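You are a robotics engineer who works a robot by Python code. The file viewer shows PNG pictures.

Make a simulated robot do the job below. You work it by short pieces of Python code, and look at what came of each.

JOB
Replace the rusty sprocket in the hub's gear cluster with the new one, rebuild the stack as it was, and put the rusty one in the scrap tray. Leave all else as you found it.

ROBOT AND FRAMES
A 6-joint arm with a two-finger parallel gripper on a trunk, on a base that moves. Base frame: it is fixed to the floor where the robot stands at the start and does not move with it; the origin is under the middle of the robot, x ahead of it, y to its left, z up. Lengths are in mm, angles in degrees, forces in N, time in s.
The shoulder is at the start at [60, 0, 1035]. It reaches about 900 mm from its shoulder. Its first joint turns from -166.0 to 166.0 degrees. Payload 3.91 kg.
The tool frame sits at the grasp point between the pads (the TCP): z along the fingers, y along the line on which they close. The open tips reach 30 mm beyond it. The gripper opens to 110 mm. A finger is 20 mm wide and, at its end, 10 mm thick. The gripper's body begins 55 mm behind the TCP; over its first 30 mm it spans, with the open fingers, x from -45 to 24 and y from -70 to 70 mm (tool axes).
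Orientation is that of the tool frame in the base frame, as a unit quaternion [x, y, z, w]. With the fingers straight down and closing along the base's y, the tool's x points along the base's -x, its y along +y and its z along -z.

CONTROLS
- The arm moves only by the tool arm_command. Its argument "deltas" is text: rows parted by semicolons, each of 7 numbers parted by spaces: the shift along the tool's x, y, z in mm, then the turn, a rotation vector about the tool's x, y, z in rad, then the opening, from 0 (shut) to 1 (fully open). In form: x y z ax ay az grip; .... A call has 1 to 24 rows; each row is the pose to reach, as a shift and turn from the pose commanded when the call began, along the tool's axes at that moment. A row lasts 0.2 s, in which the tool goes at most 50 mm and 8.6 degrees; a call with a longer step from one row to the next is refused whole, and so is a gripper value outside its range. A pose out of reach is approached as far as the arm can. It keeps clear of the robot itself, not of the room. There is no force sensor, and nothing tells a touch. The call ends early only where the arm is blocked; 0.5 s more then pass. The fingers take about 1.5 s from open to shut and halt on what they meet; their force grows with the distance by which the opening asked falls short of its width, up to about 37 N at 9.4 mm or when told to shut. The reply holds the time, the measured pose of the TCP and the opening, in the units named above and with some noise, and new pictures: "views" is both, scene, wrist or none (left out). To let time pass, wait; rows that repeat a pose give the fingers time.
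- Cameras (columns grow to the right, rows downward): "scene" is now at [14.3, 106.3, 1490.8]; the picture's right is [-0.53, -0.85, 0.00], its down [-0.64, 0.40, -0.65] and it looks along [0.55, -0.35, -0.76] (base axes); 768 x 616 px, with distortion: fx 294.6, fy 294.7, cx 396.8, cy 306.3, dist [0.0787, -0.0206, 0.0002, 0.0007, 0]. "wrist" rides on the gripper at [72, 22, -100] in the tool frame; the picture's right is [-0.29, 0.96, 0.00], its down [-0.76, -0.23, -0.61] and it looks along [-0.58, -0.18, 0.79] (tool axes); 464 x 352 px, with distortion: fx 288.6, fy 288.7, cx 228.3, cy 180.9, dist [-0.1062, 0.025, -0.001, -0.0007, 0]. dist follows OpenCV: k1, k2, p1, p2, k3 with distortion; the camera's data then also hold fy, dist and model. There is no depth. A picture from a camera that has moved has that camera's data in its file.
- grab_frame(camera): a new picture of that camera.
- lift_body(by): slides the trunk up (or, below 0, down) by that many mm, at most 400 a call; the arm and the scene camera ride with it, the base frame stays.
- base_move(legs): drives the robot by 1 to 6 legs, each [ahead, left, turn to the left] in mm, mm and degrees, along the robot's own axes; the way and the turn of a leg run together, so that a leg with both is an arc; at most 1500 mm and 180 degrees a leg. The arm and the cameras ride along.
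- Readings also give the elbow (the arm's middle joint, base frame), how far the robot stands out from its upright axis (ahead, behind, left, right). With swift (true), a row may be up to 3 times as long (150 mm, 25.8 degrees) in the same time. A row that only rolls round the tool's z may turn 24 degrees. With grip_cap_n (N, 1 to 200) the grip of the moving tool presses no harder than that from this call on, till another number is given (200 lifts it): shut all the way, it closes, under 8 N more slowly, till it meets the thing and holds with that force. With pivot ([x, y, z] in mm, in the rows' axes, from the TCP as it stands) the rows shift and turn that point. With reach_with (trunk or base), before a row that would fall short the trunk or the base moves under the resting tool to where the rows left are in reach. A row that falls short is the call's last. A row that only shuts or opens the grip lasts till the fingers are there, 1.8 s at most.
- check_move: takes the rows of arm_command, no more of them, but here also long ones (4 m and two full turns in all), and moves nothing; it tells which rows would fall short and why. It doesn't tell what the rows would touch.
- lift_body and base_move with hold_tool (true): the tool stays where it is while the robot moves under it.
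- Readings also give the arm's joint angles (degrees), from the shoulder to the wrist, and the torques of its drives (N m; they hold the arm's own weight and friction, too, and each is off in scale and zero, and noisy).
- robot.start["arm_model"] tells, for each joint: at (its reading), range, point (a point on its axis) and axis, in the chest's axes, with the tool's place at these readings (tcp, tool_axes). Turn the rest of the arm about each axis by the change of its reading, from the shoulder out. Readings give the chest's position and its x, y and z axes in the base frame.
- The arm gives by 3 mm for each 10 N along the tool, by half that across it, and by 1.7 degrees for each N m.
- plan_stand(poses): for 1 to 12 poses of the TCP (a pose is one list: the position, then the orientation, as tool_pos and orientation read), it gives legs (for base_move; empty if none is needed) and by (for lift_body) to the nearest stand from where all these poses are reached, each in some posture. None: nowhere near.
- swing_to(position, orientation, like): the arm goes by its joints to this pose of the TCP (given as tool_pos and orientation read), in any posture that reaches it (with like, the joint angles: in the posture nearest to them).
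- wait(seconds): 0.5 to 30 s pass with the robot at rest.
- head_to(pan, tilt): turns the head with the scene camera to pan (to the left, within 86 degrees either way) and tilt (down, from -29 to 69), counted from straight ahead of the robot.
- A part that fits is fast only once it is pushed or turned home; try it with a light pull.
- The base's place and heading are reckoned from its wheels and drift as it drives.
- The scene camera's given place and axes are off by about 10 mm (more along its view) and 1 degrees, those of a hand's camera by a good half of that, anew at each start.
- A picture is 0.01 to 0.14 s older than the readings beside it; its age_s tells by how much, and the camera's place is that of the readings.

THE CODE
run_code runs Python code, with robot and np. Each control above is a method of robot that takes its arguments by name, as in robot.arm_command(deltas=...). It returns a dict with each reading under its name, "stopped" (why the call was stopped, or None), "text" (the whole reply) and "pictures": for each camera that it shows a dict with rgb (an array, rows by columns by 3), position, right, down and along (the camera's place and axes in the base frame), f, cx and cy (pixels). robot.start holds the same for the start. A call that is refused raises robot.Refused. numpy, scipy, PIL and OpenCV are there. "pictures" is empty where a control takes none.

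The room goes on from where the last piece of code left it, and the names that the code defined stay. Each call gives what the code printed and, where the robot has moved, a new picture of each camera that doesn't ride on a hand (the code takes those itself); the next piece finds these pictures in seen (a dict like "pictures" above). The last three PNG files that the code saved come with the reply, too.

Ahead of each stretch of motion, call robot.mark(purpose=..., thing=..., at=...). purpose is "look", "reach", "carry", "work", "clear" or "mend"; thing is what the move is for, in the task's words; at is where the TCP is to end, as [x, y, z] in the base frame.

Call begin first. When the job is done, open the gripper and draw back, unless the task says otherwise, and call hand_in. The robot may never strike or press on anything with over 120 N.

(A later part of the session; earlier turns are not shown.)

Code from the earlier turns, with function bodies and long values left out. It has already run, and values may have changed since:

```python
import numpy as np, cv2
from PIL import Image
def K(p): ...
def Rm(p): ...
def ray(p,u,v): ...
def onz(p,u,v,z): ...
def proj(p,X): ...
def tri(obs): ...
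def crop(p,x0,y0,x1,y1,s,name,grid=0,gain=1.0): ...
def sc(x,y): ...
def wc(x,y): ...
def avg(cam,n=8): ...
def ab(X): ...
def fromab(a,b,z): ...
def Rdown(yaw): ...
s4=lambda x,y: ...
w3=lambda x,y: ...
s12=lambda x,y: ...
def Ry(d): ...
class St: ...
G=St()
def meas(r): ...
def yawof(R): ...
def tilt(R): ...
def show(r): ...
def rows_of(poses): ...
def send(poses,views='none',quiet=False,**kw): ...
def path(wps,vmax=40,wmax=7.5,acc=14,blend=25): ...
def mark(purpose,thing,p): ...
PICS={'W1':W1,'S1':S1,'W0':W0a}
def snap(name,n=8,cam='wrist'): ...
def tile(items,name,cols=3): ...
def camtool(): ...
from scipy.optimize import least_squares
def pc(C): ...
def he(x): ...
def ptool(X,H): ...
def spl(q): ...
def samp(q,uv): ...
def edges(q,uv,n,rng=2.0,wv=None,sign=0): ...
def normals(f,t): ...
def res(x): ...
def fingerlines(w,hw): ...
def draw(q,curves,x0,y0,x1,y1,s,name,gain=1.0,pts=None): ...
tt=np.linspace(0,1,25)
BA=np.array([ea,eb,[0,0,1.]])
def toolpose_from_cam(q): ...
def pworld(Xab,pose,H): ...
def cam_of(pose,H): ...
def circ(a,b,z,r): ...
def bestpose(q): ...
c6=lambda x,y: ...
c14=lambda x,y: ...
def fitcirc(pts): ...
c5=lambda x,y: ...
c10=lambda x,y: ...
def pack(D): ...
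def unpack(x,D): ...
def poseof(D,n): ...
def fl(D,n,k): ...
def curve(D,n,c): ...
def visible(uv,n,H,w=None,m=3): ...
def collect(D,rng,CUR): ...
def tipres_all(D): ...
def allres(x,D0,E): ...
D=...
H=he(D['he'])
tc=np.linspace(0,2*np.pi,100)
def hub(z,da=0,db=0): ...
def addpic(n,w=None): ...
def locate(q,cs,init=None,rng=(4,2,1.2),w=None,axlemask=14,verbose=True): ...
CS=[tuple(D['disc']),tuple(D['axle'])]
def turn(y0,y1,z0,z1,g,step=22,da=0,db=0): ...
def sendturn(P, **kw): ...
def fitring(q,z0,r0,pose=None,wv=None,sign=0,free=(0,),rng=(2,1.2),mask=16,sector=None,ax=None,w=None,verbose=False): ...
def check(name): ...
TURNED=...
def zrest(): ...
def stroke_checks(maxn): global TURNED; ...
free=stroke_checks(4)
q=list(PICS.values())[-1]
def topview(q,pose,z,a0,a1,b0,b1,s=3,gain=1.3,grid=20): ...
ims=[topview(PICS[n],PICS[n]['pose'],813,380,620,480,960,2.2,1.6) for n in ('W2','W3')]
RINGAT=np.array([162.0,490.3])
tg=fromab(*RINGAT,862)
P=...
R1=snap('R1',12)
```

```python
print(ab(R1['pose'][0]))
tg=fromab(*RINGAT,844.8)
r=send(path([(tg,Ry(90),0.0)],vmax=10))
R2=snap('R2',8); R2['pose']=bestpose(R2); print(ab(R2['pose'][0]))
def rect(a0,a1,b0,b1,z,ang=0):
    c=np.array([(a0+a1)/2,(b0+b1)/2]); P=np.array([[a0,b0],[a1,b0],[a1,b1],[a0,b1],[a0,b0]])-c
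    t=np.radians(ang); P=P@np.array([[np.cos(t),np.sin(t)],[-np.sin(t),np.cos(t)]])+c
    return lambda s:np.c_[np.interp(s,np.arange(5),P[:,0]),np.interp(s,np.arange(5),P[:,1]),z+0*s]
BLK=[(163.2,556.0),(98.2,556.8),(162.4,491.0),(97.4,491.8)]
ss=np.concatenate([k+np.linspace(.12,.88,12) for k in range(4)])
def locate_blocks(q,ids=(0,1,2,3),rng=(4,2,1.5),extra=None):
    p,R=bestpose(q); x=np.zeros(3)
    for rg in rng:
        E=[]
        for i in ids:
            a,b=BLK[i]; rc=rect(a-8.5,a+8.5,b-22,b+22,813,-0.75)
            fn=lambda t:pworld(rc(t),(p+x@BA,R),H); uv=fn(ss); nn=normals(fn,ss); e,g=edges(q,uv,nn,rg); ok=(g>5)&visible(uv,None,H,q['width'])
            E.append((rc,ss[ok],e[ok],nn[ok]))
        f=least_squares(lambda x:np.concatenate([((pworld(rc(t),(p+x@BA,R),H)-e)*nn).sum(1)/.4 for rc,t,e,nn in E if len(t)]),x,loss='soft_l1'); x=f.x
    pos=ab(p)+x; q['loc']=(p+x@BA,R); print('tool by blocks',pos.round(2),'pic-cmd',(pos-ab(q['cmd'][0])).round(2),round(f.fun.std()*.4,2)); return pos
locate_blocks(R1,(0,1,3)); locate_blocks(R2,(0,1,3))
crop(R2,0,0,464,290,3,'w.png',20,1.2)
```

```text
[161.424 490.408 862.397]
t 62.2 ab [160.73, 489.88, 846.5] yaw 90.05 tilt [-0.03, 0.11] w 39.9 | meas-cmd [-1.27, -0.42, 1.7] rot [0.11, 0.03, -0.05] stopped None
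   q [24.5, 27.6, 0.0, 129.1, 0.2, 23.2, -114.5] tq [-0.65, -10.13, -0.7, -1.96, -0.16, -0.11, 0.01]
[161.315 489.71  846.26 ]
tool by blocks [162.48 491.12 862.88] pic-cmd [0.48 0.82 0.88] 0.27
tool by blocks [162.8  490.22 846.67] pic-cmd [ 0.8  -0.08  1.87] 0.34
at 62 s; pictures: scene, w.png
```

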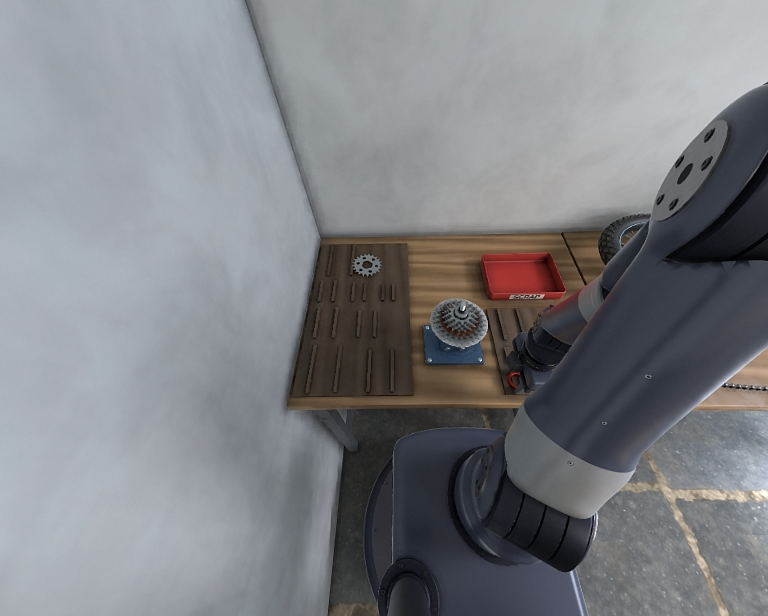

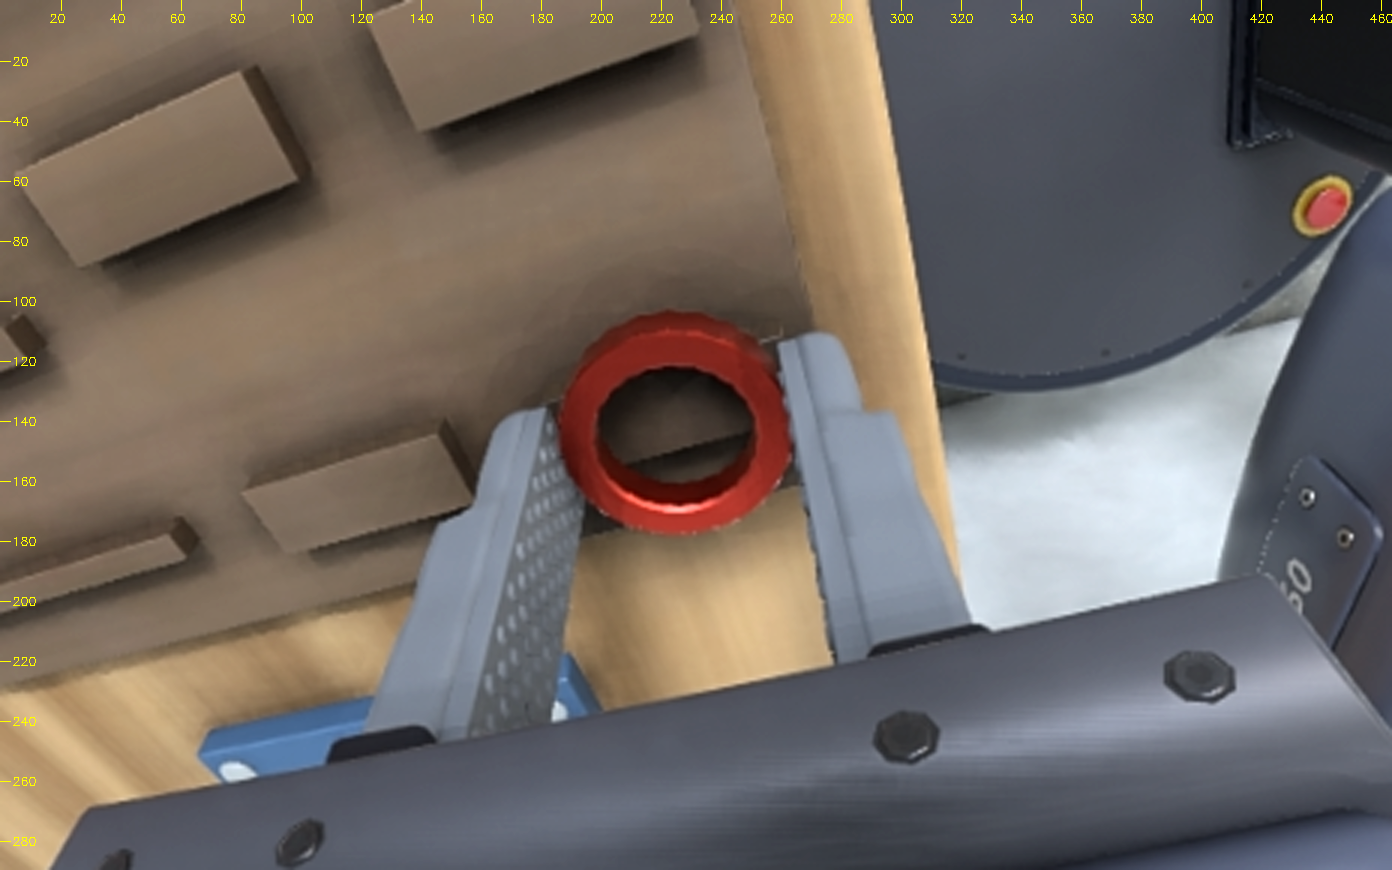

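```python
mark('clear','lock ring',fromab(*RINGAT,880))
RING_Z=845.8
r=send([(fromab(*RINGAT,RING_Z),Ry(90),0.0),(fromab(*RINGAT,RING_Z),Ry(90),0.48)],quiet=True)
R3=snap('R3',8)
tg=hub(1002)
P=path([(fromab(*RINGAT,900),Ry(88),0.5),(fromab(200,518,1028),Ry(55),0.65),(hub(1028,-3,-3),Ry(16),0.8),(tg,Ry(10.9),0.84)],blend=16,wmax=8.0)
for p,R,g in P: print(ab(p).round(0),round(yawof(R)),end='; ')
mark('reach','upper sprockets',tg)
r=send(P)
A1=snap('A1',24); locate(A1,CS,axlemask=14)
crop(A1,140,30,320,200,7,'t.png',10,1.2); crop(R3,150,80,300,200,5,'t2.png',10,1.2)
```

```text
[162. 490. 857.] 90; [162. 490. 881.] 89; [166. 493. 912.] 85; [174. 499. 942.] 77; [183. 506. 971.] 70; [ 192.  512. 1001.] 62; [ 202.  520. 1026.] 54; [ 219.  532. 1028.] 47; [ 237.  546. 1028.] 39; [ 255.  559. 1028.] 32; [ 273.  573. 1028.] 24; [ 289.  584. 1026.] 17; [ 295.  589. 1011.] 13; [ 296.  590. 1002.] 11; t 66.8 ab [296.38, 590.11, 1002.6] yaw 11.06 tilt [-0.13, 0.22] w 93.1 | meas-cmd [0.68, 0.31, 0.6] rot [0.17, -0.19, -0.15] stopped None
   q [-5.5, 12.2, 0.0, 106.8, -0.2, 60.8, -5.0] tq [-0.6, -9.21, -0.58, -5.68, -0.17, -0.2, -0.03]
tool by picture [ 295.45  589.4  1002.84] rel axis [-0.22 -0.92] pic-cmd [-0.25 -0.4   0.84] rms 0.3 [157, 21]
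at 67 s; pictures: scene, t.png, t2.png
```

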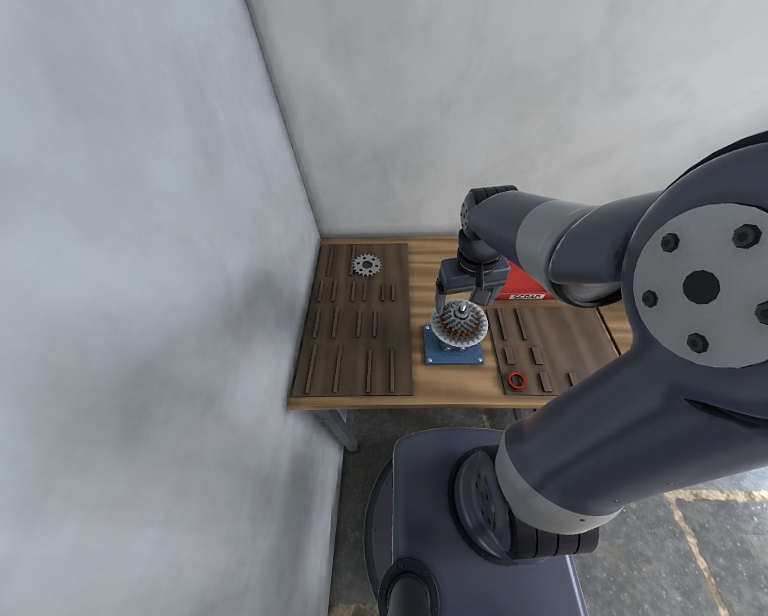

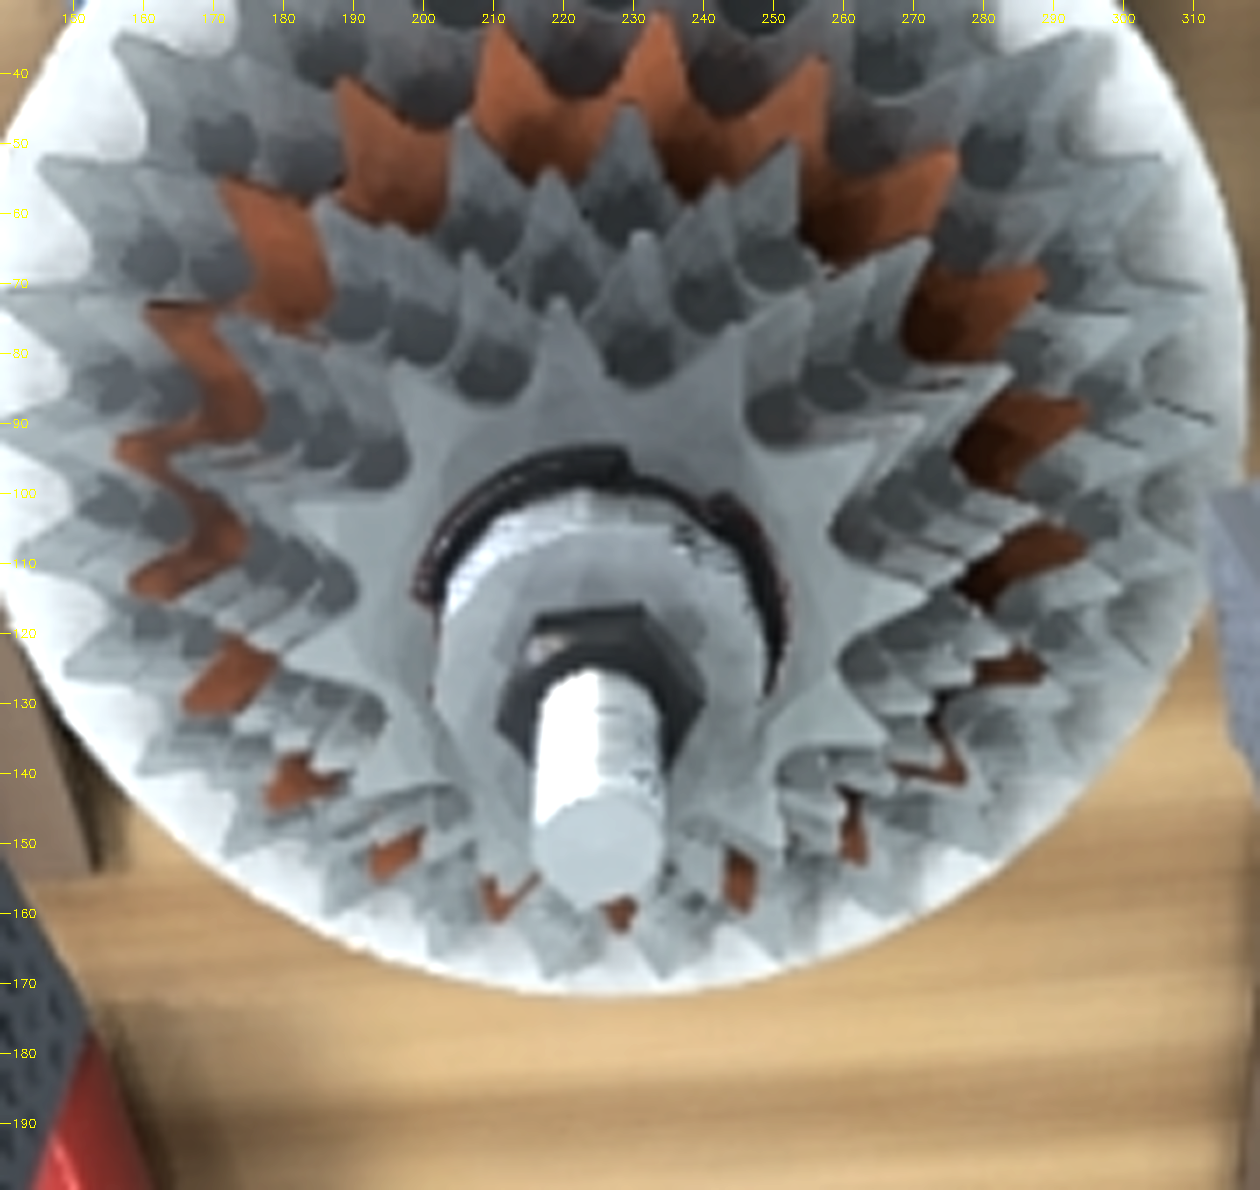

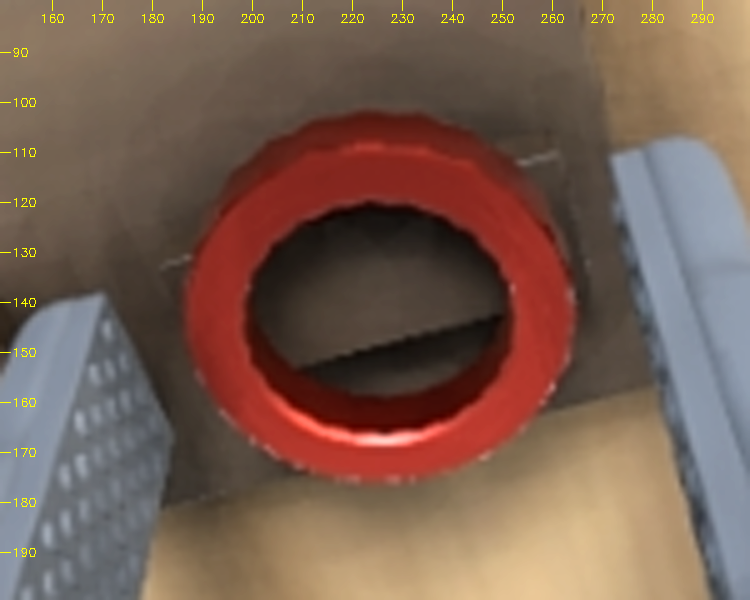

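```python
cx,cy=D['ax']
ims=[topview(A1,A1['loc'],z,cx-32,cx+32,cy-32,cy+32,11,1.5,10) for z in (945.9,955.5)]
Image.fromarray(np.hstack(ims)).save('t.png')
g=A1['rgb'].astype(float); g=(255*(g/255)**0.6).astype(np.uint8)
crop(g,190,85,262,145,18,'t2.png',10,1.0)
```

```text
at 67 s; pictures: t.png, t2.png
```

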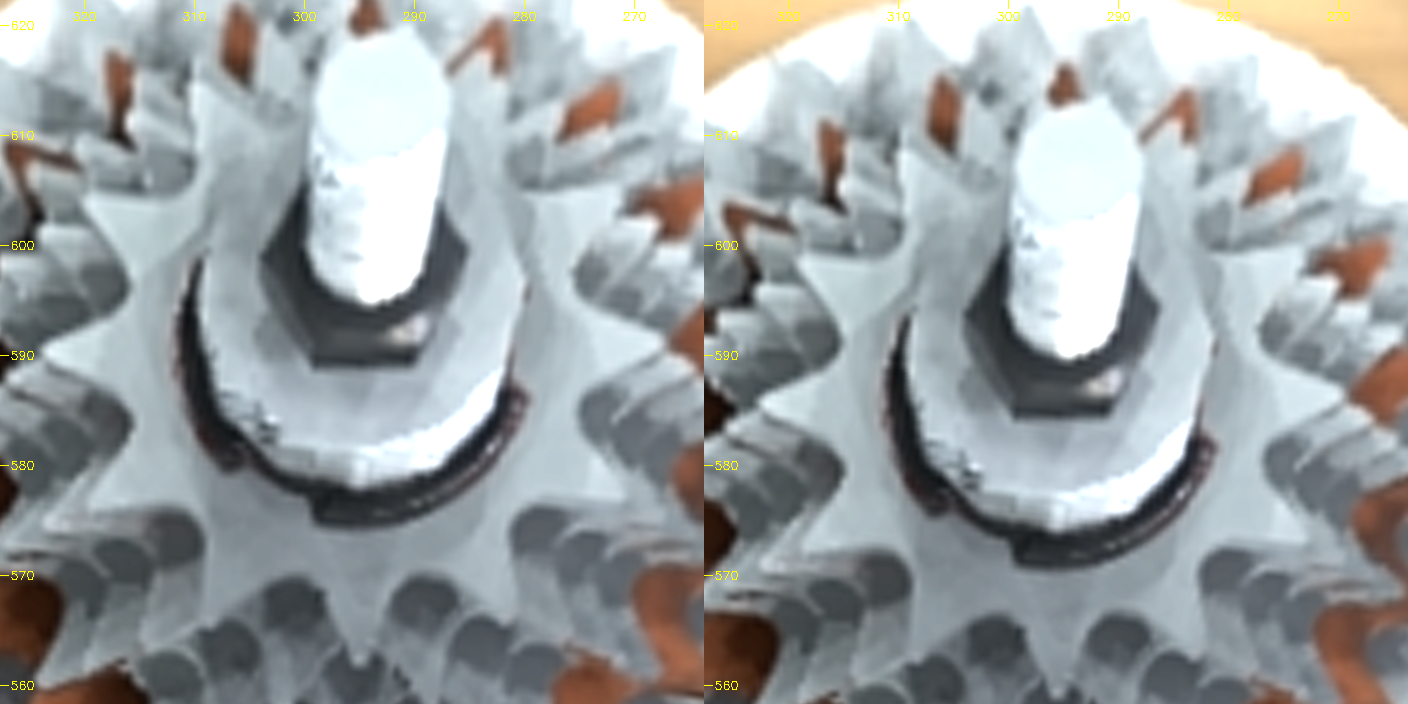

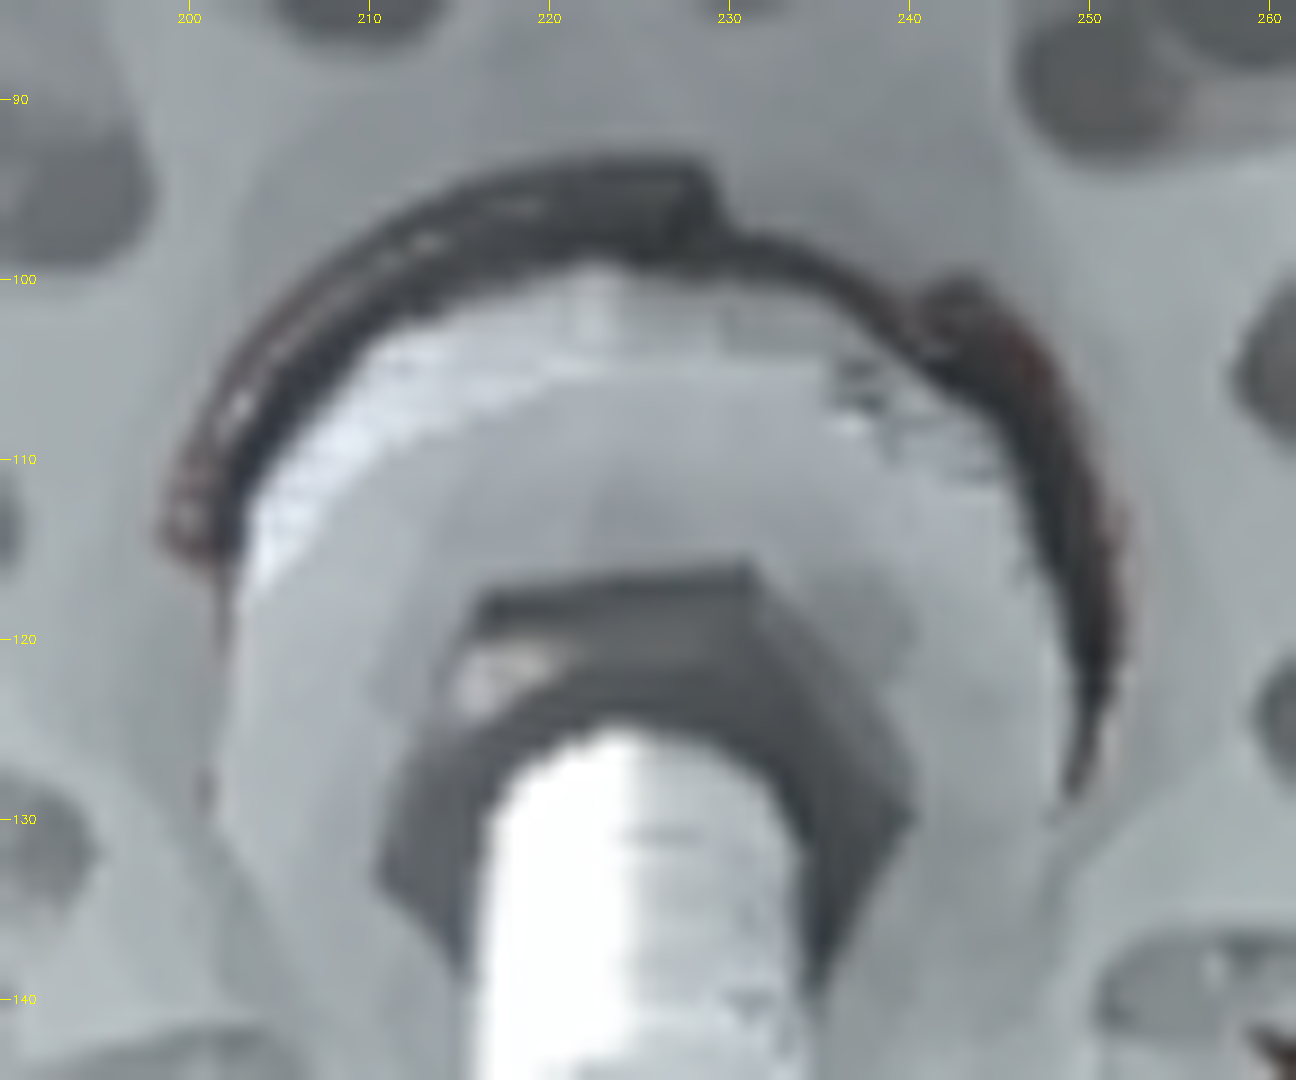

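```python
YS=10.9
tg=hub(956.6,0,0.4)
mark('reach','upper sprockets',tg)
r=send(path([(tg,Ry(YS),0.80)],vmax=16,acc=10))
A2=snap('A2',24); locate(A2,CS,axlemask=18)
def tipsof(N,z=None,r=None,ph=None,c=None):
    z0,r0,p0=D['s%d'%N]; c=D['ax'] if c is None else c
    return circ(*c,z or z0,r or r0)(np.radians(p0 if ph is None else ph)+np.arange(N)*2*np.pi/N)
draw(A2,[pworld(circ(*D['ax'],*CS[0])(tc),A2['loc'],H)],110,40,350,230,6,'t.png',1.2,pts=np.vstack([pworld(tipsof(N),A2['loc'],H) for N in (21,18,16,14,12)]))
```

```text
t 68.6 ab [295.86, 591.08, 956.3] yaw 10.90 tilt [0.0, 0.0] w 87.4 | meas-cmd [0.16, 0.88, -0.3] rot [0.0, 0.0, -0.0] stopped None
   q [-5.3, 17.4, 0.0, 110.2, 0.0, 52.4, -5.3] tq [-0.93, -9.44, -0.6, -5.47, -0.14, -0.21, 0.01]
tool by picture [295.45 590.   957.56] rel axis [-0.22 -0.32] pic-cmd [-0.25 -0.2   0.96] rms 0.26 [128, 17]
at 69 s; pictures: scene, t.png
```

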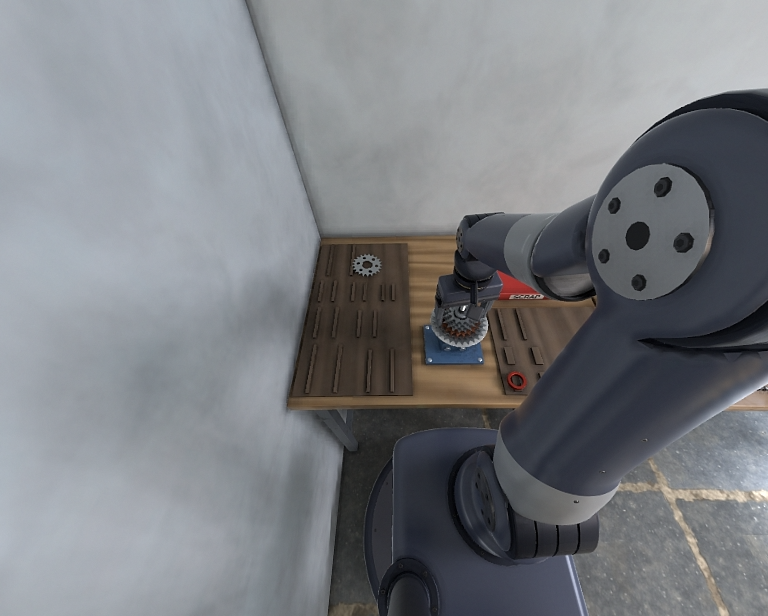

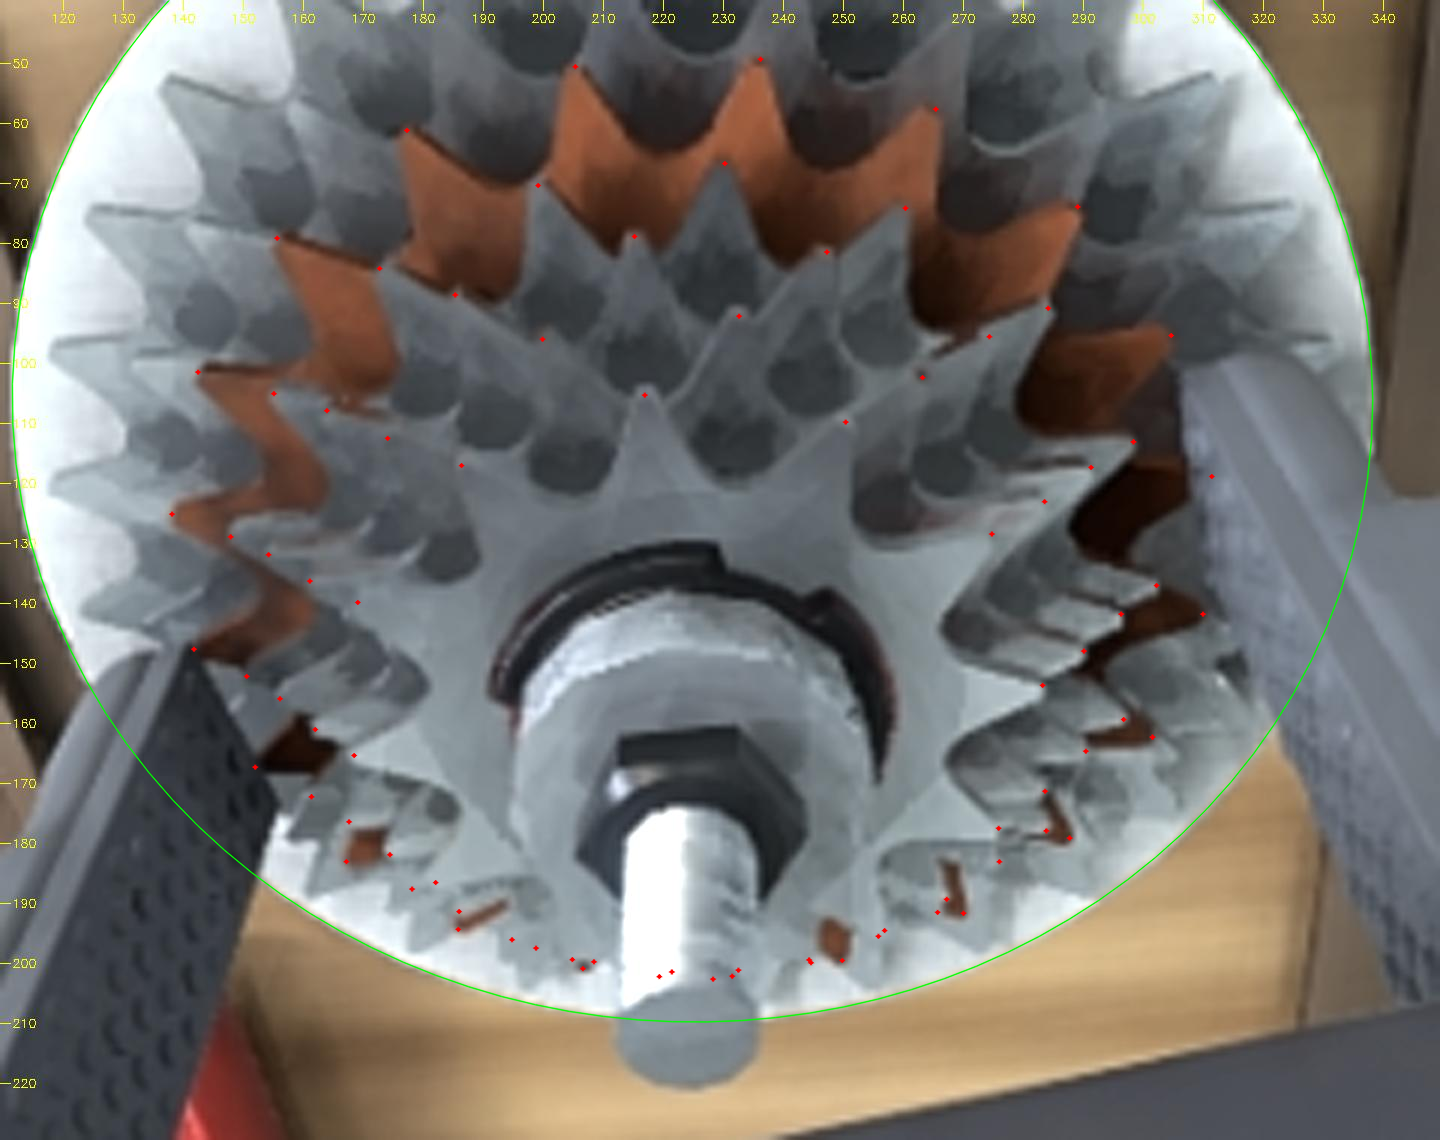

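```python
FPICS=[('W1',110.0),('W2',87.8),('W3',77.0),('W4',66.05),('W5',48.6),('R1',39.9),('R2',39.9),('R3',52.8),('A1',92.8),('A2',87.7),('W10',49.55)]
print([(n,PICS[n]['width']) for n,w in FPICS])
def fl2(x,w,k,off):
    s=-1 if k<3 else 1; y=s*(w/2+x[7])+off; hw=x[6]
    return [lambda t:np.c_[hw*(2*t-1)*0.85,y+0*t,30+0*t],lambda t:np.c_[hw+0*t,y+0*t,27-45*t],lambda t:np.c_[-hw+0*t,y+0*t,27-28*t]][k%3]
x=np.r_[D['he'],D['hw'],D['dy'],np.zeros(2*len(FPICS))]
for it in range(2):
    E=[]
    for i,(n,w) in enumerate(FPICS):
        for k in range(6):
            if w<60 and k in (3,5): continue
            if w<42 and k in (0,): continue
            fn=lambda t:ptool(fl2(x,w,k,x[8+2*i+(k>=3)])(t),he(x)); nn=normals(fn,tt); e,g=edges(PICS[n],fn(tt),nn,1.5); ok=g>8; E.append((i,w,k,tt[ok],e[ok],nn[ok]))
    def rs(x):
        Hh=he(x); o=[((ptool(fl2(x,w,k,x[8+2*i+(k>=3)])(t),Hh)-e)*nn).sum(1)/0.6 for i,w,k,t,e,nn in E if len(t)]
        return np.concatenate(o+[(x[3:6]-D['he'][3:])/0.07,x[8:]/0.15])
    f=least_squares(rs,x,loss='soft_l1'); x=f.x
print(x[:8],np.sqrt(np.diag(np.linalg.inv(f.jac.T@f.jac)))[:8]); print(x[8:]); print(D['he'])
```

```text
[('W1', 110.1), ('W2', 87.6), ('W3', 77.0), ('W4', 66.1), ('W5', 48.7), ('R1', 39.9), ('R2', 39.9), ('R3', 52.6), ('A1', 93.1), ('A2', 87.4), ('W10', 49.6)]
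[ 1.975  1.667 -3.59   0.746 -0.688  0.176  9.845  0.479] [0.31  0.155 0.512 0.068 0.051 0.041 0.044 0.134]
[ 0.201  0.142  0.079 -0.029 -0.127  0.141 -0.07  -0.124 -0.156 -0.077
  0.006  0.008  0.018 -0.058  0.014  0.058  0.113  0.048  0.054  0.075
 -0.136 -0.297]
[ 2.118  1.866 -3.754  0.797 -0.62   0.139]
at 69 s; pictures: none, as the robot has not moved
```

```python
r=send([(G.p,G.R,0.0)])
A3=snap('A3',16); locate(A3,CS,axlemask=18)
mark('carry','upper sprockets',hub(962,0,0.4))
r=send(path([(hub(962,0,0.4),Ry(YS),0.0)],vmax=4,acc=4))
A4=snap('A4',16); locate(A4,CS,axlemask=18)
tile([(A3,130,50,330,220,4,1.2),(A4,130,50,330,220,4,1.2)],'t.png',2)
```

```text
t 69.8 ab [296.03, 591.19, 956.8] yaw 10.90 tilt [-0.16, -0.03] w 76.4 | meas-cmd [0.33, 0.99, 0.2] rot [0.15, 0.06, -0.0] stopped None
   q [-5.4, 17.4, 0.0, 110.1, -0.1, 52.6, -5.1] tq [-0.99, -8.89, -0.67, -5.2, 0.06, -0.32, 0.01]
tool by picture [295.49 590.32 957.88] rel axis [-0.18  0.  ] pic-cmd [-0.21  0.12  1.28] rms 0.27 [126, 18]
t 70.5 ab [295.98, 592.0, 962.3] yaw 10.90 tilt [-0.1, 0.06] w 76.4 | meas-cmd [0.28, 1.8, 0.3] rot [0.11, -0.04, -0.0] stopped None
   q [-5.3, 17.0, 0.0, 109.7, 0.0, 53.3, -5.2] tq [-1.31, -9.88, -0.55, -5.98, -0.16, -0.05, 0.02]
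tool by picture [295.31 590.82 962.03] rel axis [-0.36  0.5 ] pic-cmd [-0.39  0.62  0.03] rms 0.29 [121, 18]
at 70 s; pictures: scene, t.png
```

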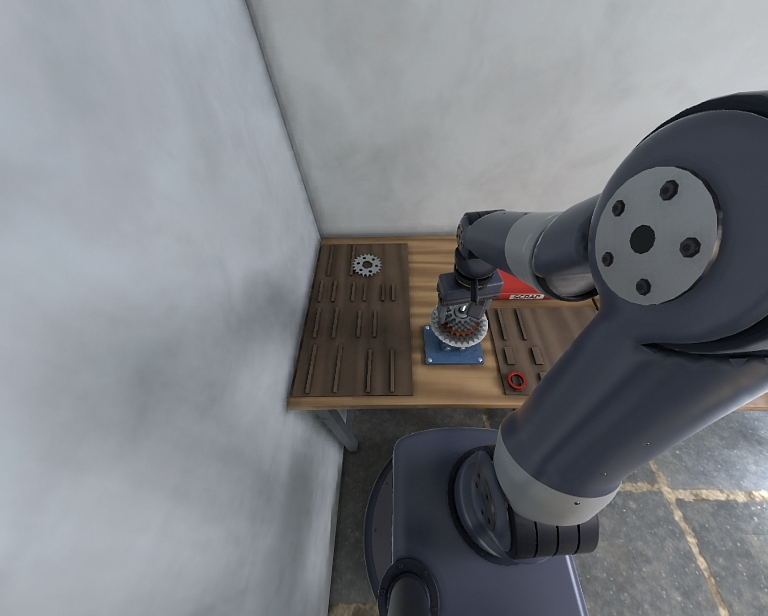

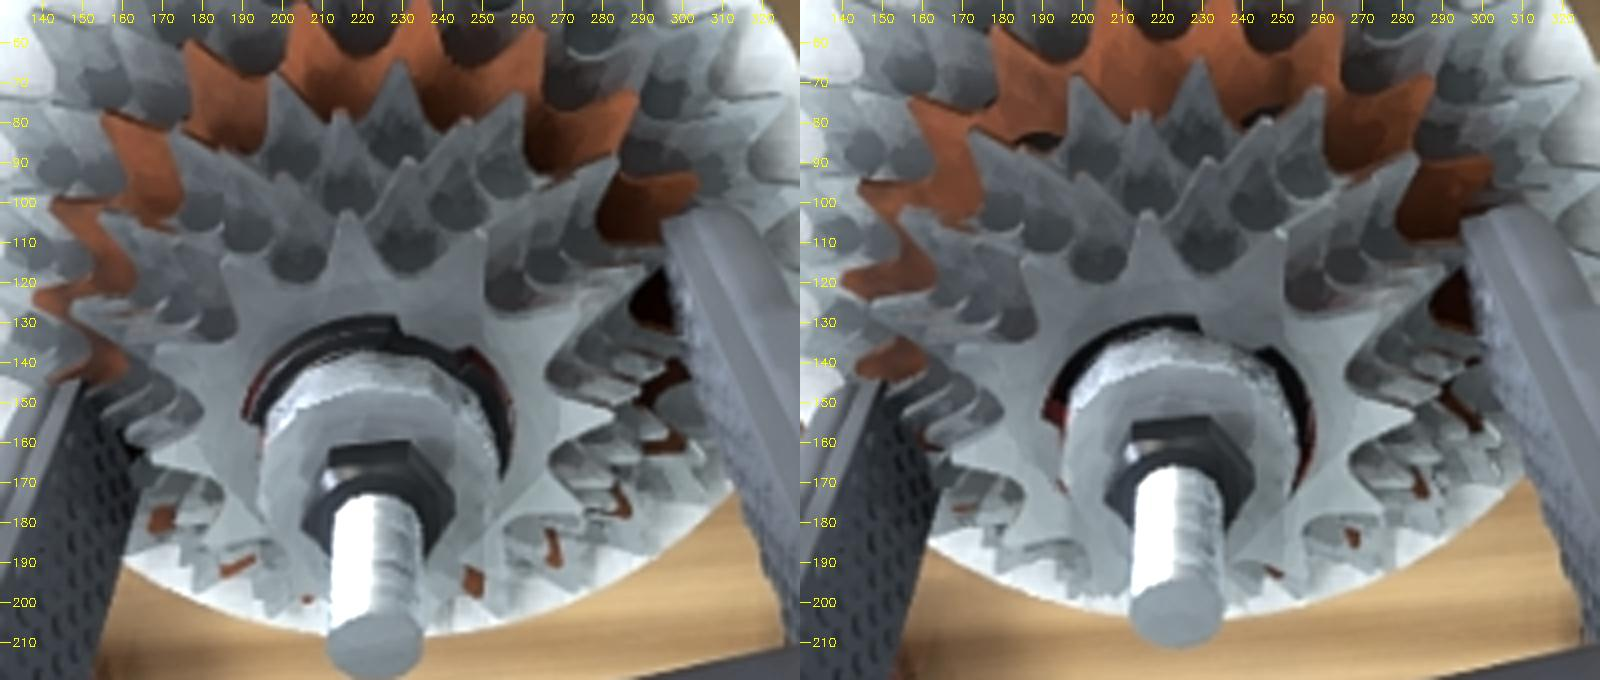

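```python
mark('carry','upper sprockets',hub(988,0.1,-0.05))
r=send(path([(hub(964,0.1,-0.05),Ry(YS),0.0),(hub(988,0.1,-0.05),Ry(YS),0.0)],vmax=6,acc=3,blend=1))
A5=snap('A5',16); locate(A5,CS,axlemask=18)
tile([(A4,130,50,330,220,4,1.2),(A5,130,50,330,220,4,1.2)],'t.png',2)
```

```text
t 72.0 ab [296.44, 591.11, 988.8] yaw 10.90 tilt [-0.16, -0.03] w 76.4 | meas-cmd [0.64, 1.36, 0.8] rot [0.15, 0.06, -0.0] stopped None
   q [-5.4, 13.8, 0.0, 107.7, -0.1, 58.5, -5.2] tq [-0.51, -8.61, -0.54, -6.27, -0.06, -0.12, -0.05]
tool by picture [295.59 590.47 989.19] rel axis [-0.08  0.14] pic-cmd [-0.21  0.72  1.19] rms 0.4 [108, 19]
at 72 s; pictures: scene, t.png
```

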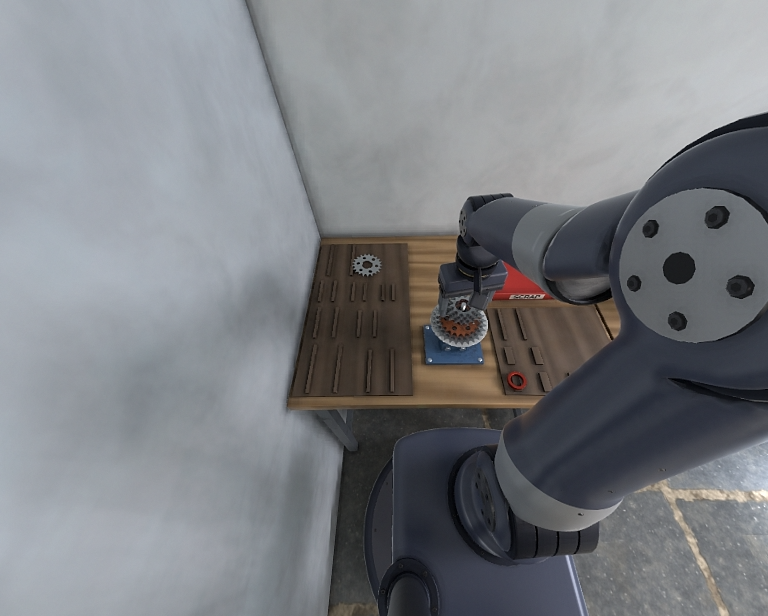

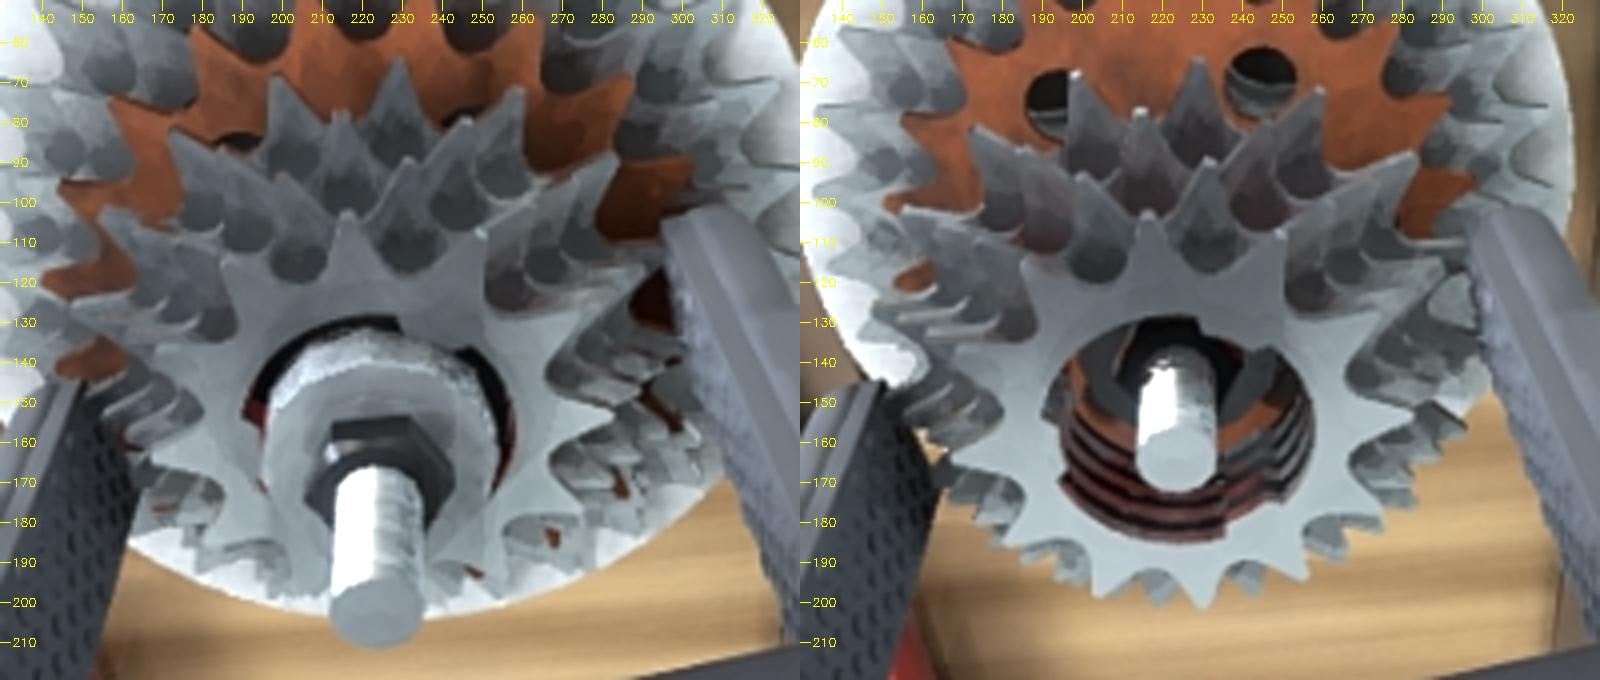

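```python
PACKAT=np.array([139.2,644.0])
tg=fromab(*PACKAT,858)
P=path([(hub(1030,0.1,-0.05),Ry(YS),0.0,18),(fromab(165,636,1030),Ry(YS),0.0),(fromab(*PACKAT,940),Ry(YS),0.0),(tg,Ry(YS),0.0)],vmax=28,acc=7,blend=18)
for p,R,g in P: print(ab(p).round(0),end='; ')
mark('carry','upper sprockets',fromab(*PACKAT,841))
r=send(P)
A6=snap('A6',16); locate_blocks(A6,(0,1))
crop(A6,0,0,464,290,3,'w.png',20,1.2)
Image.fromarray(topview(A6,A6['loc'],813,70,210,520,720,5)).save('t.png')
```

```text
[296. 590. 994.]; [ 296.  590. 1006.]; [ 294.  590. 1022.]; [ 284.  594. 1029.]; [ 261.  602. 1030.]; [ 235.  611. 1030.]; [ 210.  620. 1030.]; [ 184.  629. 1030.]; [ 164.  636. 1022.]; [156. 639. 997.]; [148. 641. 971.]; [141. 643. 945.]; [139. 644. 918.]; [139. 644. 893.]; [139. 644. 874.]; [139. 644. 863.]; [139. 644. 858.]; t 76.6 ab [139.44, 645.07, 858.9] yaw 10.90 tilt [-0.1, 0.06] w 76.4 | meas-cmd [0.24, 1.07, 0.9] rot [0.11, -0.04, -0.0] stopped None
   q [18.3, 38.5, 0.0, 100.7, -0.1, 40.8, -28.9] tq [-0.6, -15.27, -0.48, -4.38, -0.11, -0.06, 0.01]
Traceback (most recent call last):
  File "code38", line 7, in <module>
    A6=snap('A6',16); locate_blocks(A6,(0,1))
                      ~~~~~~~~~~~~~^^^^^^^^^^
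  File "code31", line 19, in locate_blocks
    f=least_squares(lambda x:np.concatenate([((pworld(rc(t),(p+x@BA,R),H)-e)*nn).sum(1)/.4 for rc,t,e,nn in E if len(t)]),x,loss='soft_l1'); x=f.x
  File "code31", line 19, in <lambda>
    f=least_squares(lambda x:np.concatenate([((pworld(rc(t),(p+x@BA,R),H)-e)*nn).sum(1)/.4 for rc,t,e,nn in E if len(t)]),x,loss='soft_l1'); x=f.x
                             ~~~~~~~~~~~~~~^^^^^^^^^^^^^^^^^^^^^^^^^^^^^^^^^^^^^^^^^^^^^^^^^^^^^^^^^^^^^^^^^^^^^^^^^^^^^^
ValueError: need at least one array to concatenate
at 77 s; pictures: scene
```

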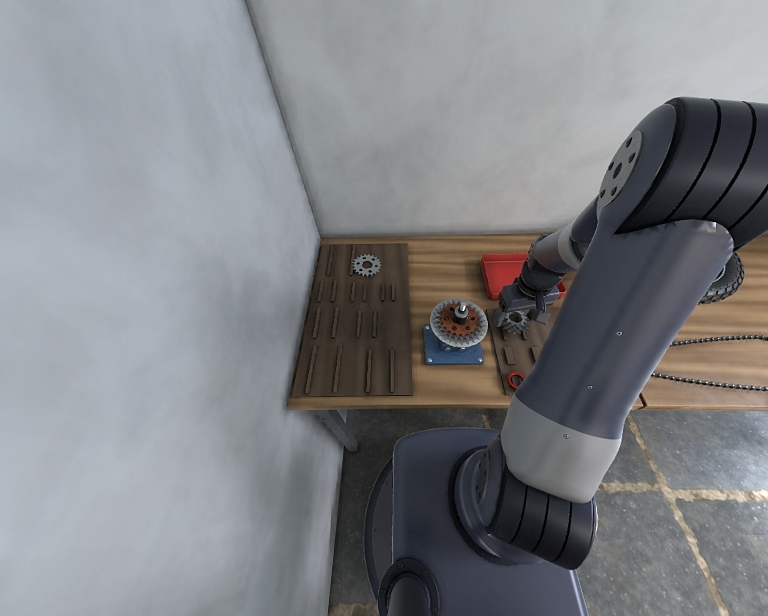

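```python
A6['pose']=bestpose(A6); print(ab(A6['pose'][0]))
crop(A6,0,0,464,290,3,'w.png',20,1.2)
Image.fromarray(topview(A6,A6['pose'],813,70,210,560,740,5)).save('t.png')
```

```text
[139.331 645.908 859.27 ]
at 77 s; pictures: w.png, t.png
```

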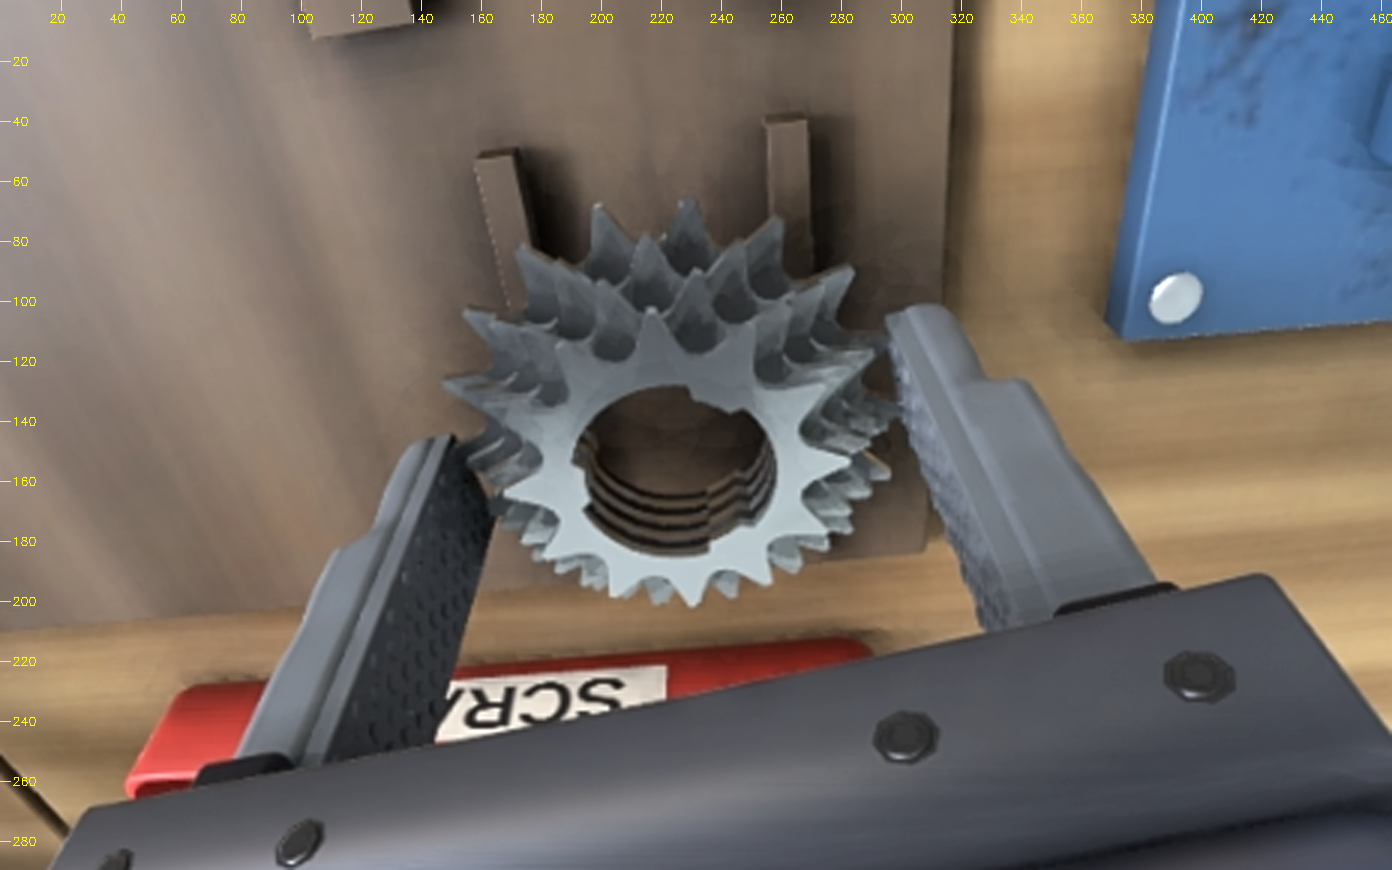

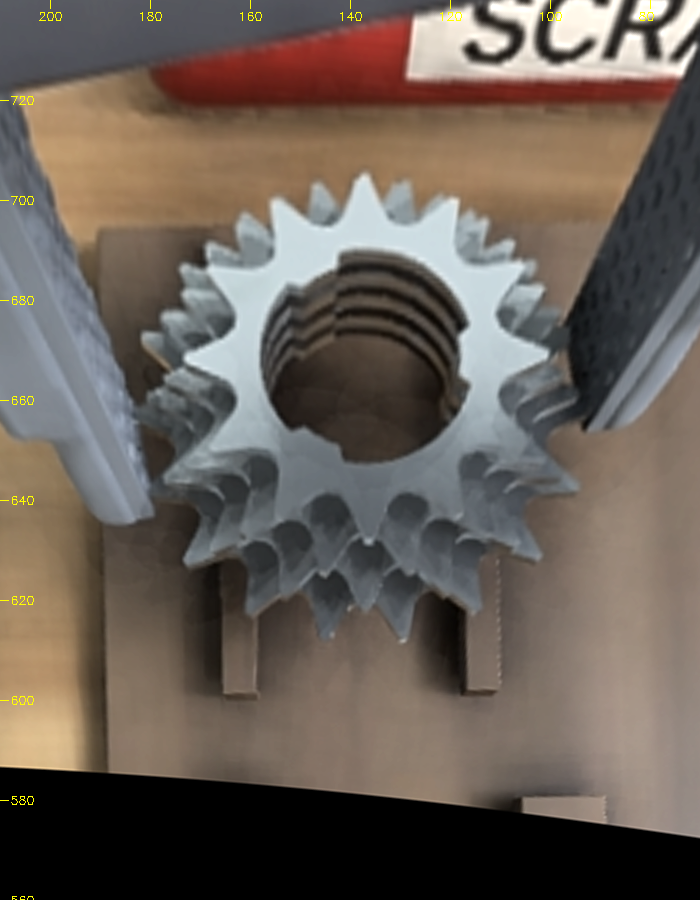

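```python
PACKAT=np.array([138.6,644.0])
r=send(path([(fromab(*PACKAT,846),Ry(YS),0.0),(fromab(*PACKAT,840.0),Ry(YS),0.0,2.5)],vmax=8,acc=5,blend=2))
A7=snap('A7',12); A7['pose']=bestpose(A7); print(ab(A7['pose'][0]))
RAILS=[(163.8,646),(115.3,646.6)]
def locate_rails(q,rng=(5,2.5,1.5)):
    p,R=bestpose(q); x=np.zeros(3)
    segs=[]
    for a,b in RAILS:
        rc=rect(a-3.5,a+3.5,b-46,b+46,813,-0.75); segs.append((rc,np.r_[np.linspace(.15,.85,8),1+np.linspace(.01,.12,8),3+np.linspace(.88,.99,8)]))
    segs.append((rect(-70,191.9,464,695,808,-0.75),1+np.linspace(.55,.72,12)))
    for rg in rng:
        E=[]
        for rc,t in segs:
            fn=lambda t:pworld(rc(t),(p+x@BA,R),H); uv=fn(t); nn=normals(fn,t); e,g=edges(q,uv,nn,rg); ok=(g>4)&visible(uv,None,H,q['width']); E.append((rc,t[ok],e[ok],nn[ok]))
        f=least_squares(lambda x:np.concatenate([((pworld(rc(t),(p+x@BA,R),H)-e)*nn).sum(1)/.4 for rc,t,e,nn in E if len(t)]),x,loss='soft_l1'); x=f.x
    pos=ab(p)+x; q['loc']=(p+x@BA,R); print('tool by rails',pos.round(2),'pic-cmd',(pos-ab(q['cmd'][0])).round(2),round(f.fun.std()*.4,2)); return pos
locate_rails(A6); locate_rails(A7)
tile([(A6,130,20,330,220,4,1.2),(A7,130,20,330,220,4,1.2)],'t.png',2)
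```

```text
t 78.1 ab [138.27, 645.38, 841.5] yaw 10.90 tilt [-0.06, -0.1] w 76.4 | meas-cmd [-0.33, 1.38, 1.5] rot [0.04, 0.11, -0.0] stopped None
   q [18.4, 41.0, 0.0, 100.8, -0.1, 38.2, -29.0] tq [-0.39, -15.77, -0.7, -4.05, -0.03, -0.07, -0.03]
[138.407 645.284 842.19 ]
tool by rails [140.97 644.32 860.2 ] pic-cmd [1.77 0.32 2.2 ] 0.59
tool by rails [140.7  644.17 842.16] pic-cmd [2.1  0.17 2.16] 0.7
at 78 s; pictures: scene, t.png
```

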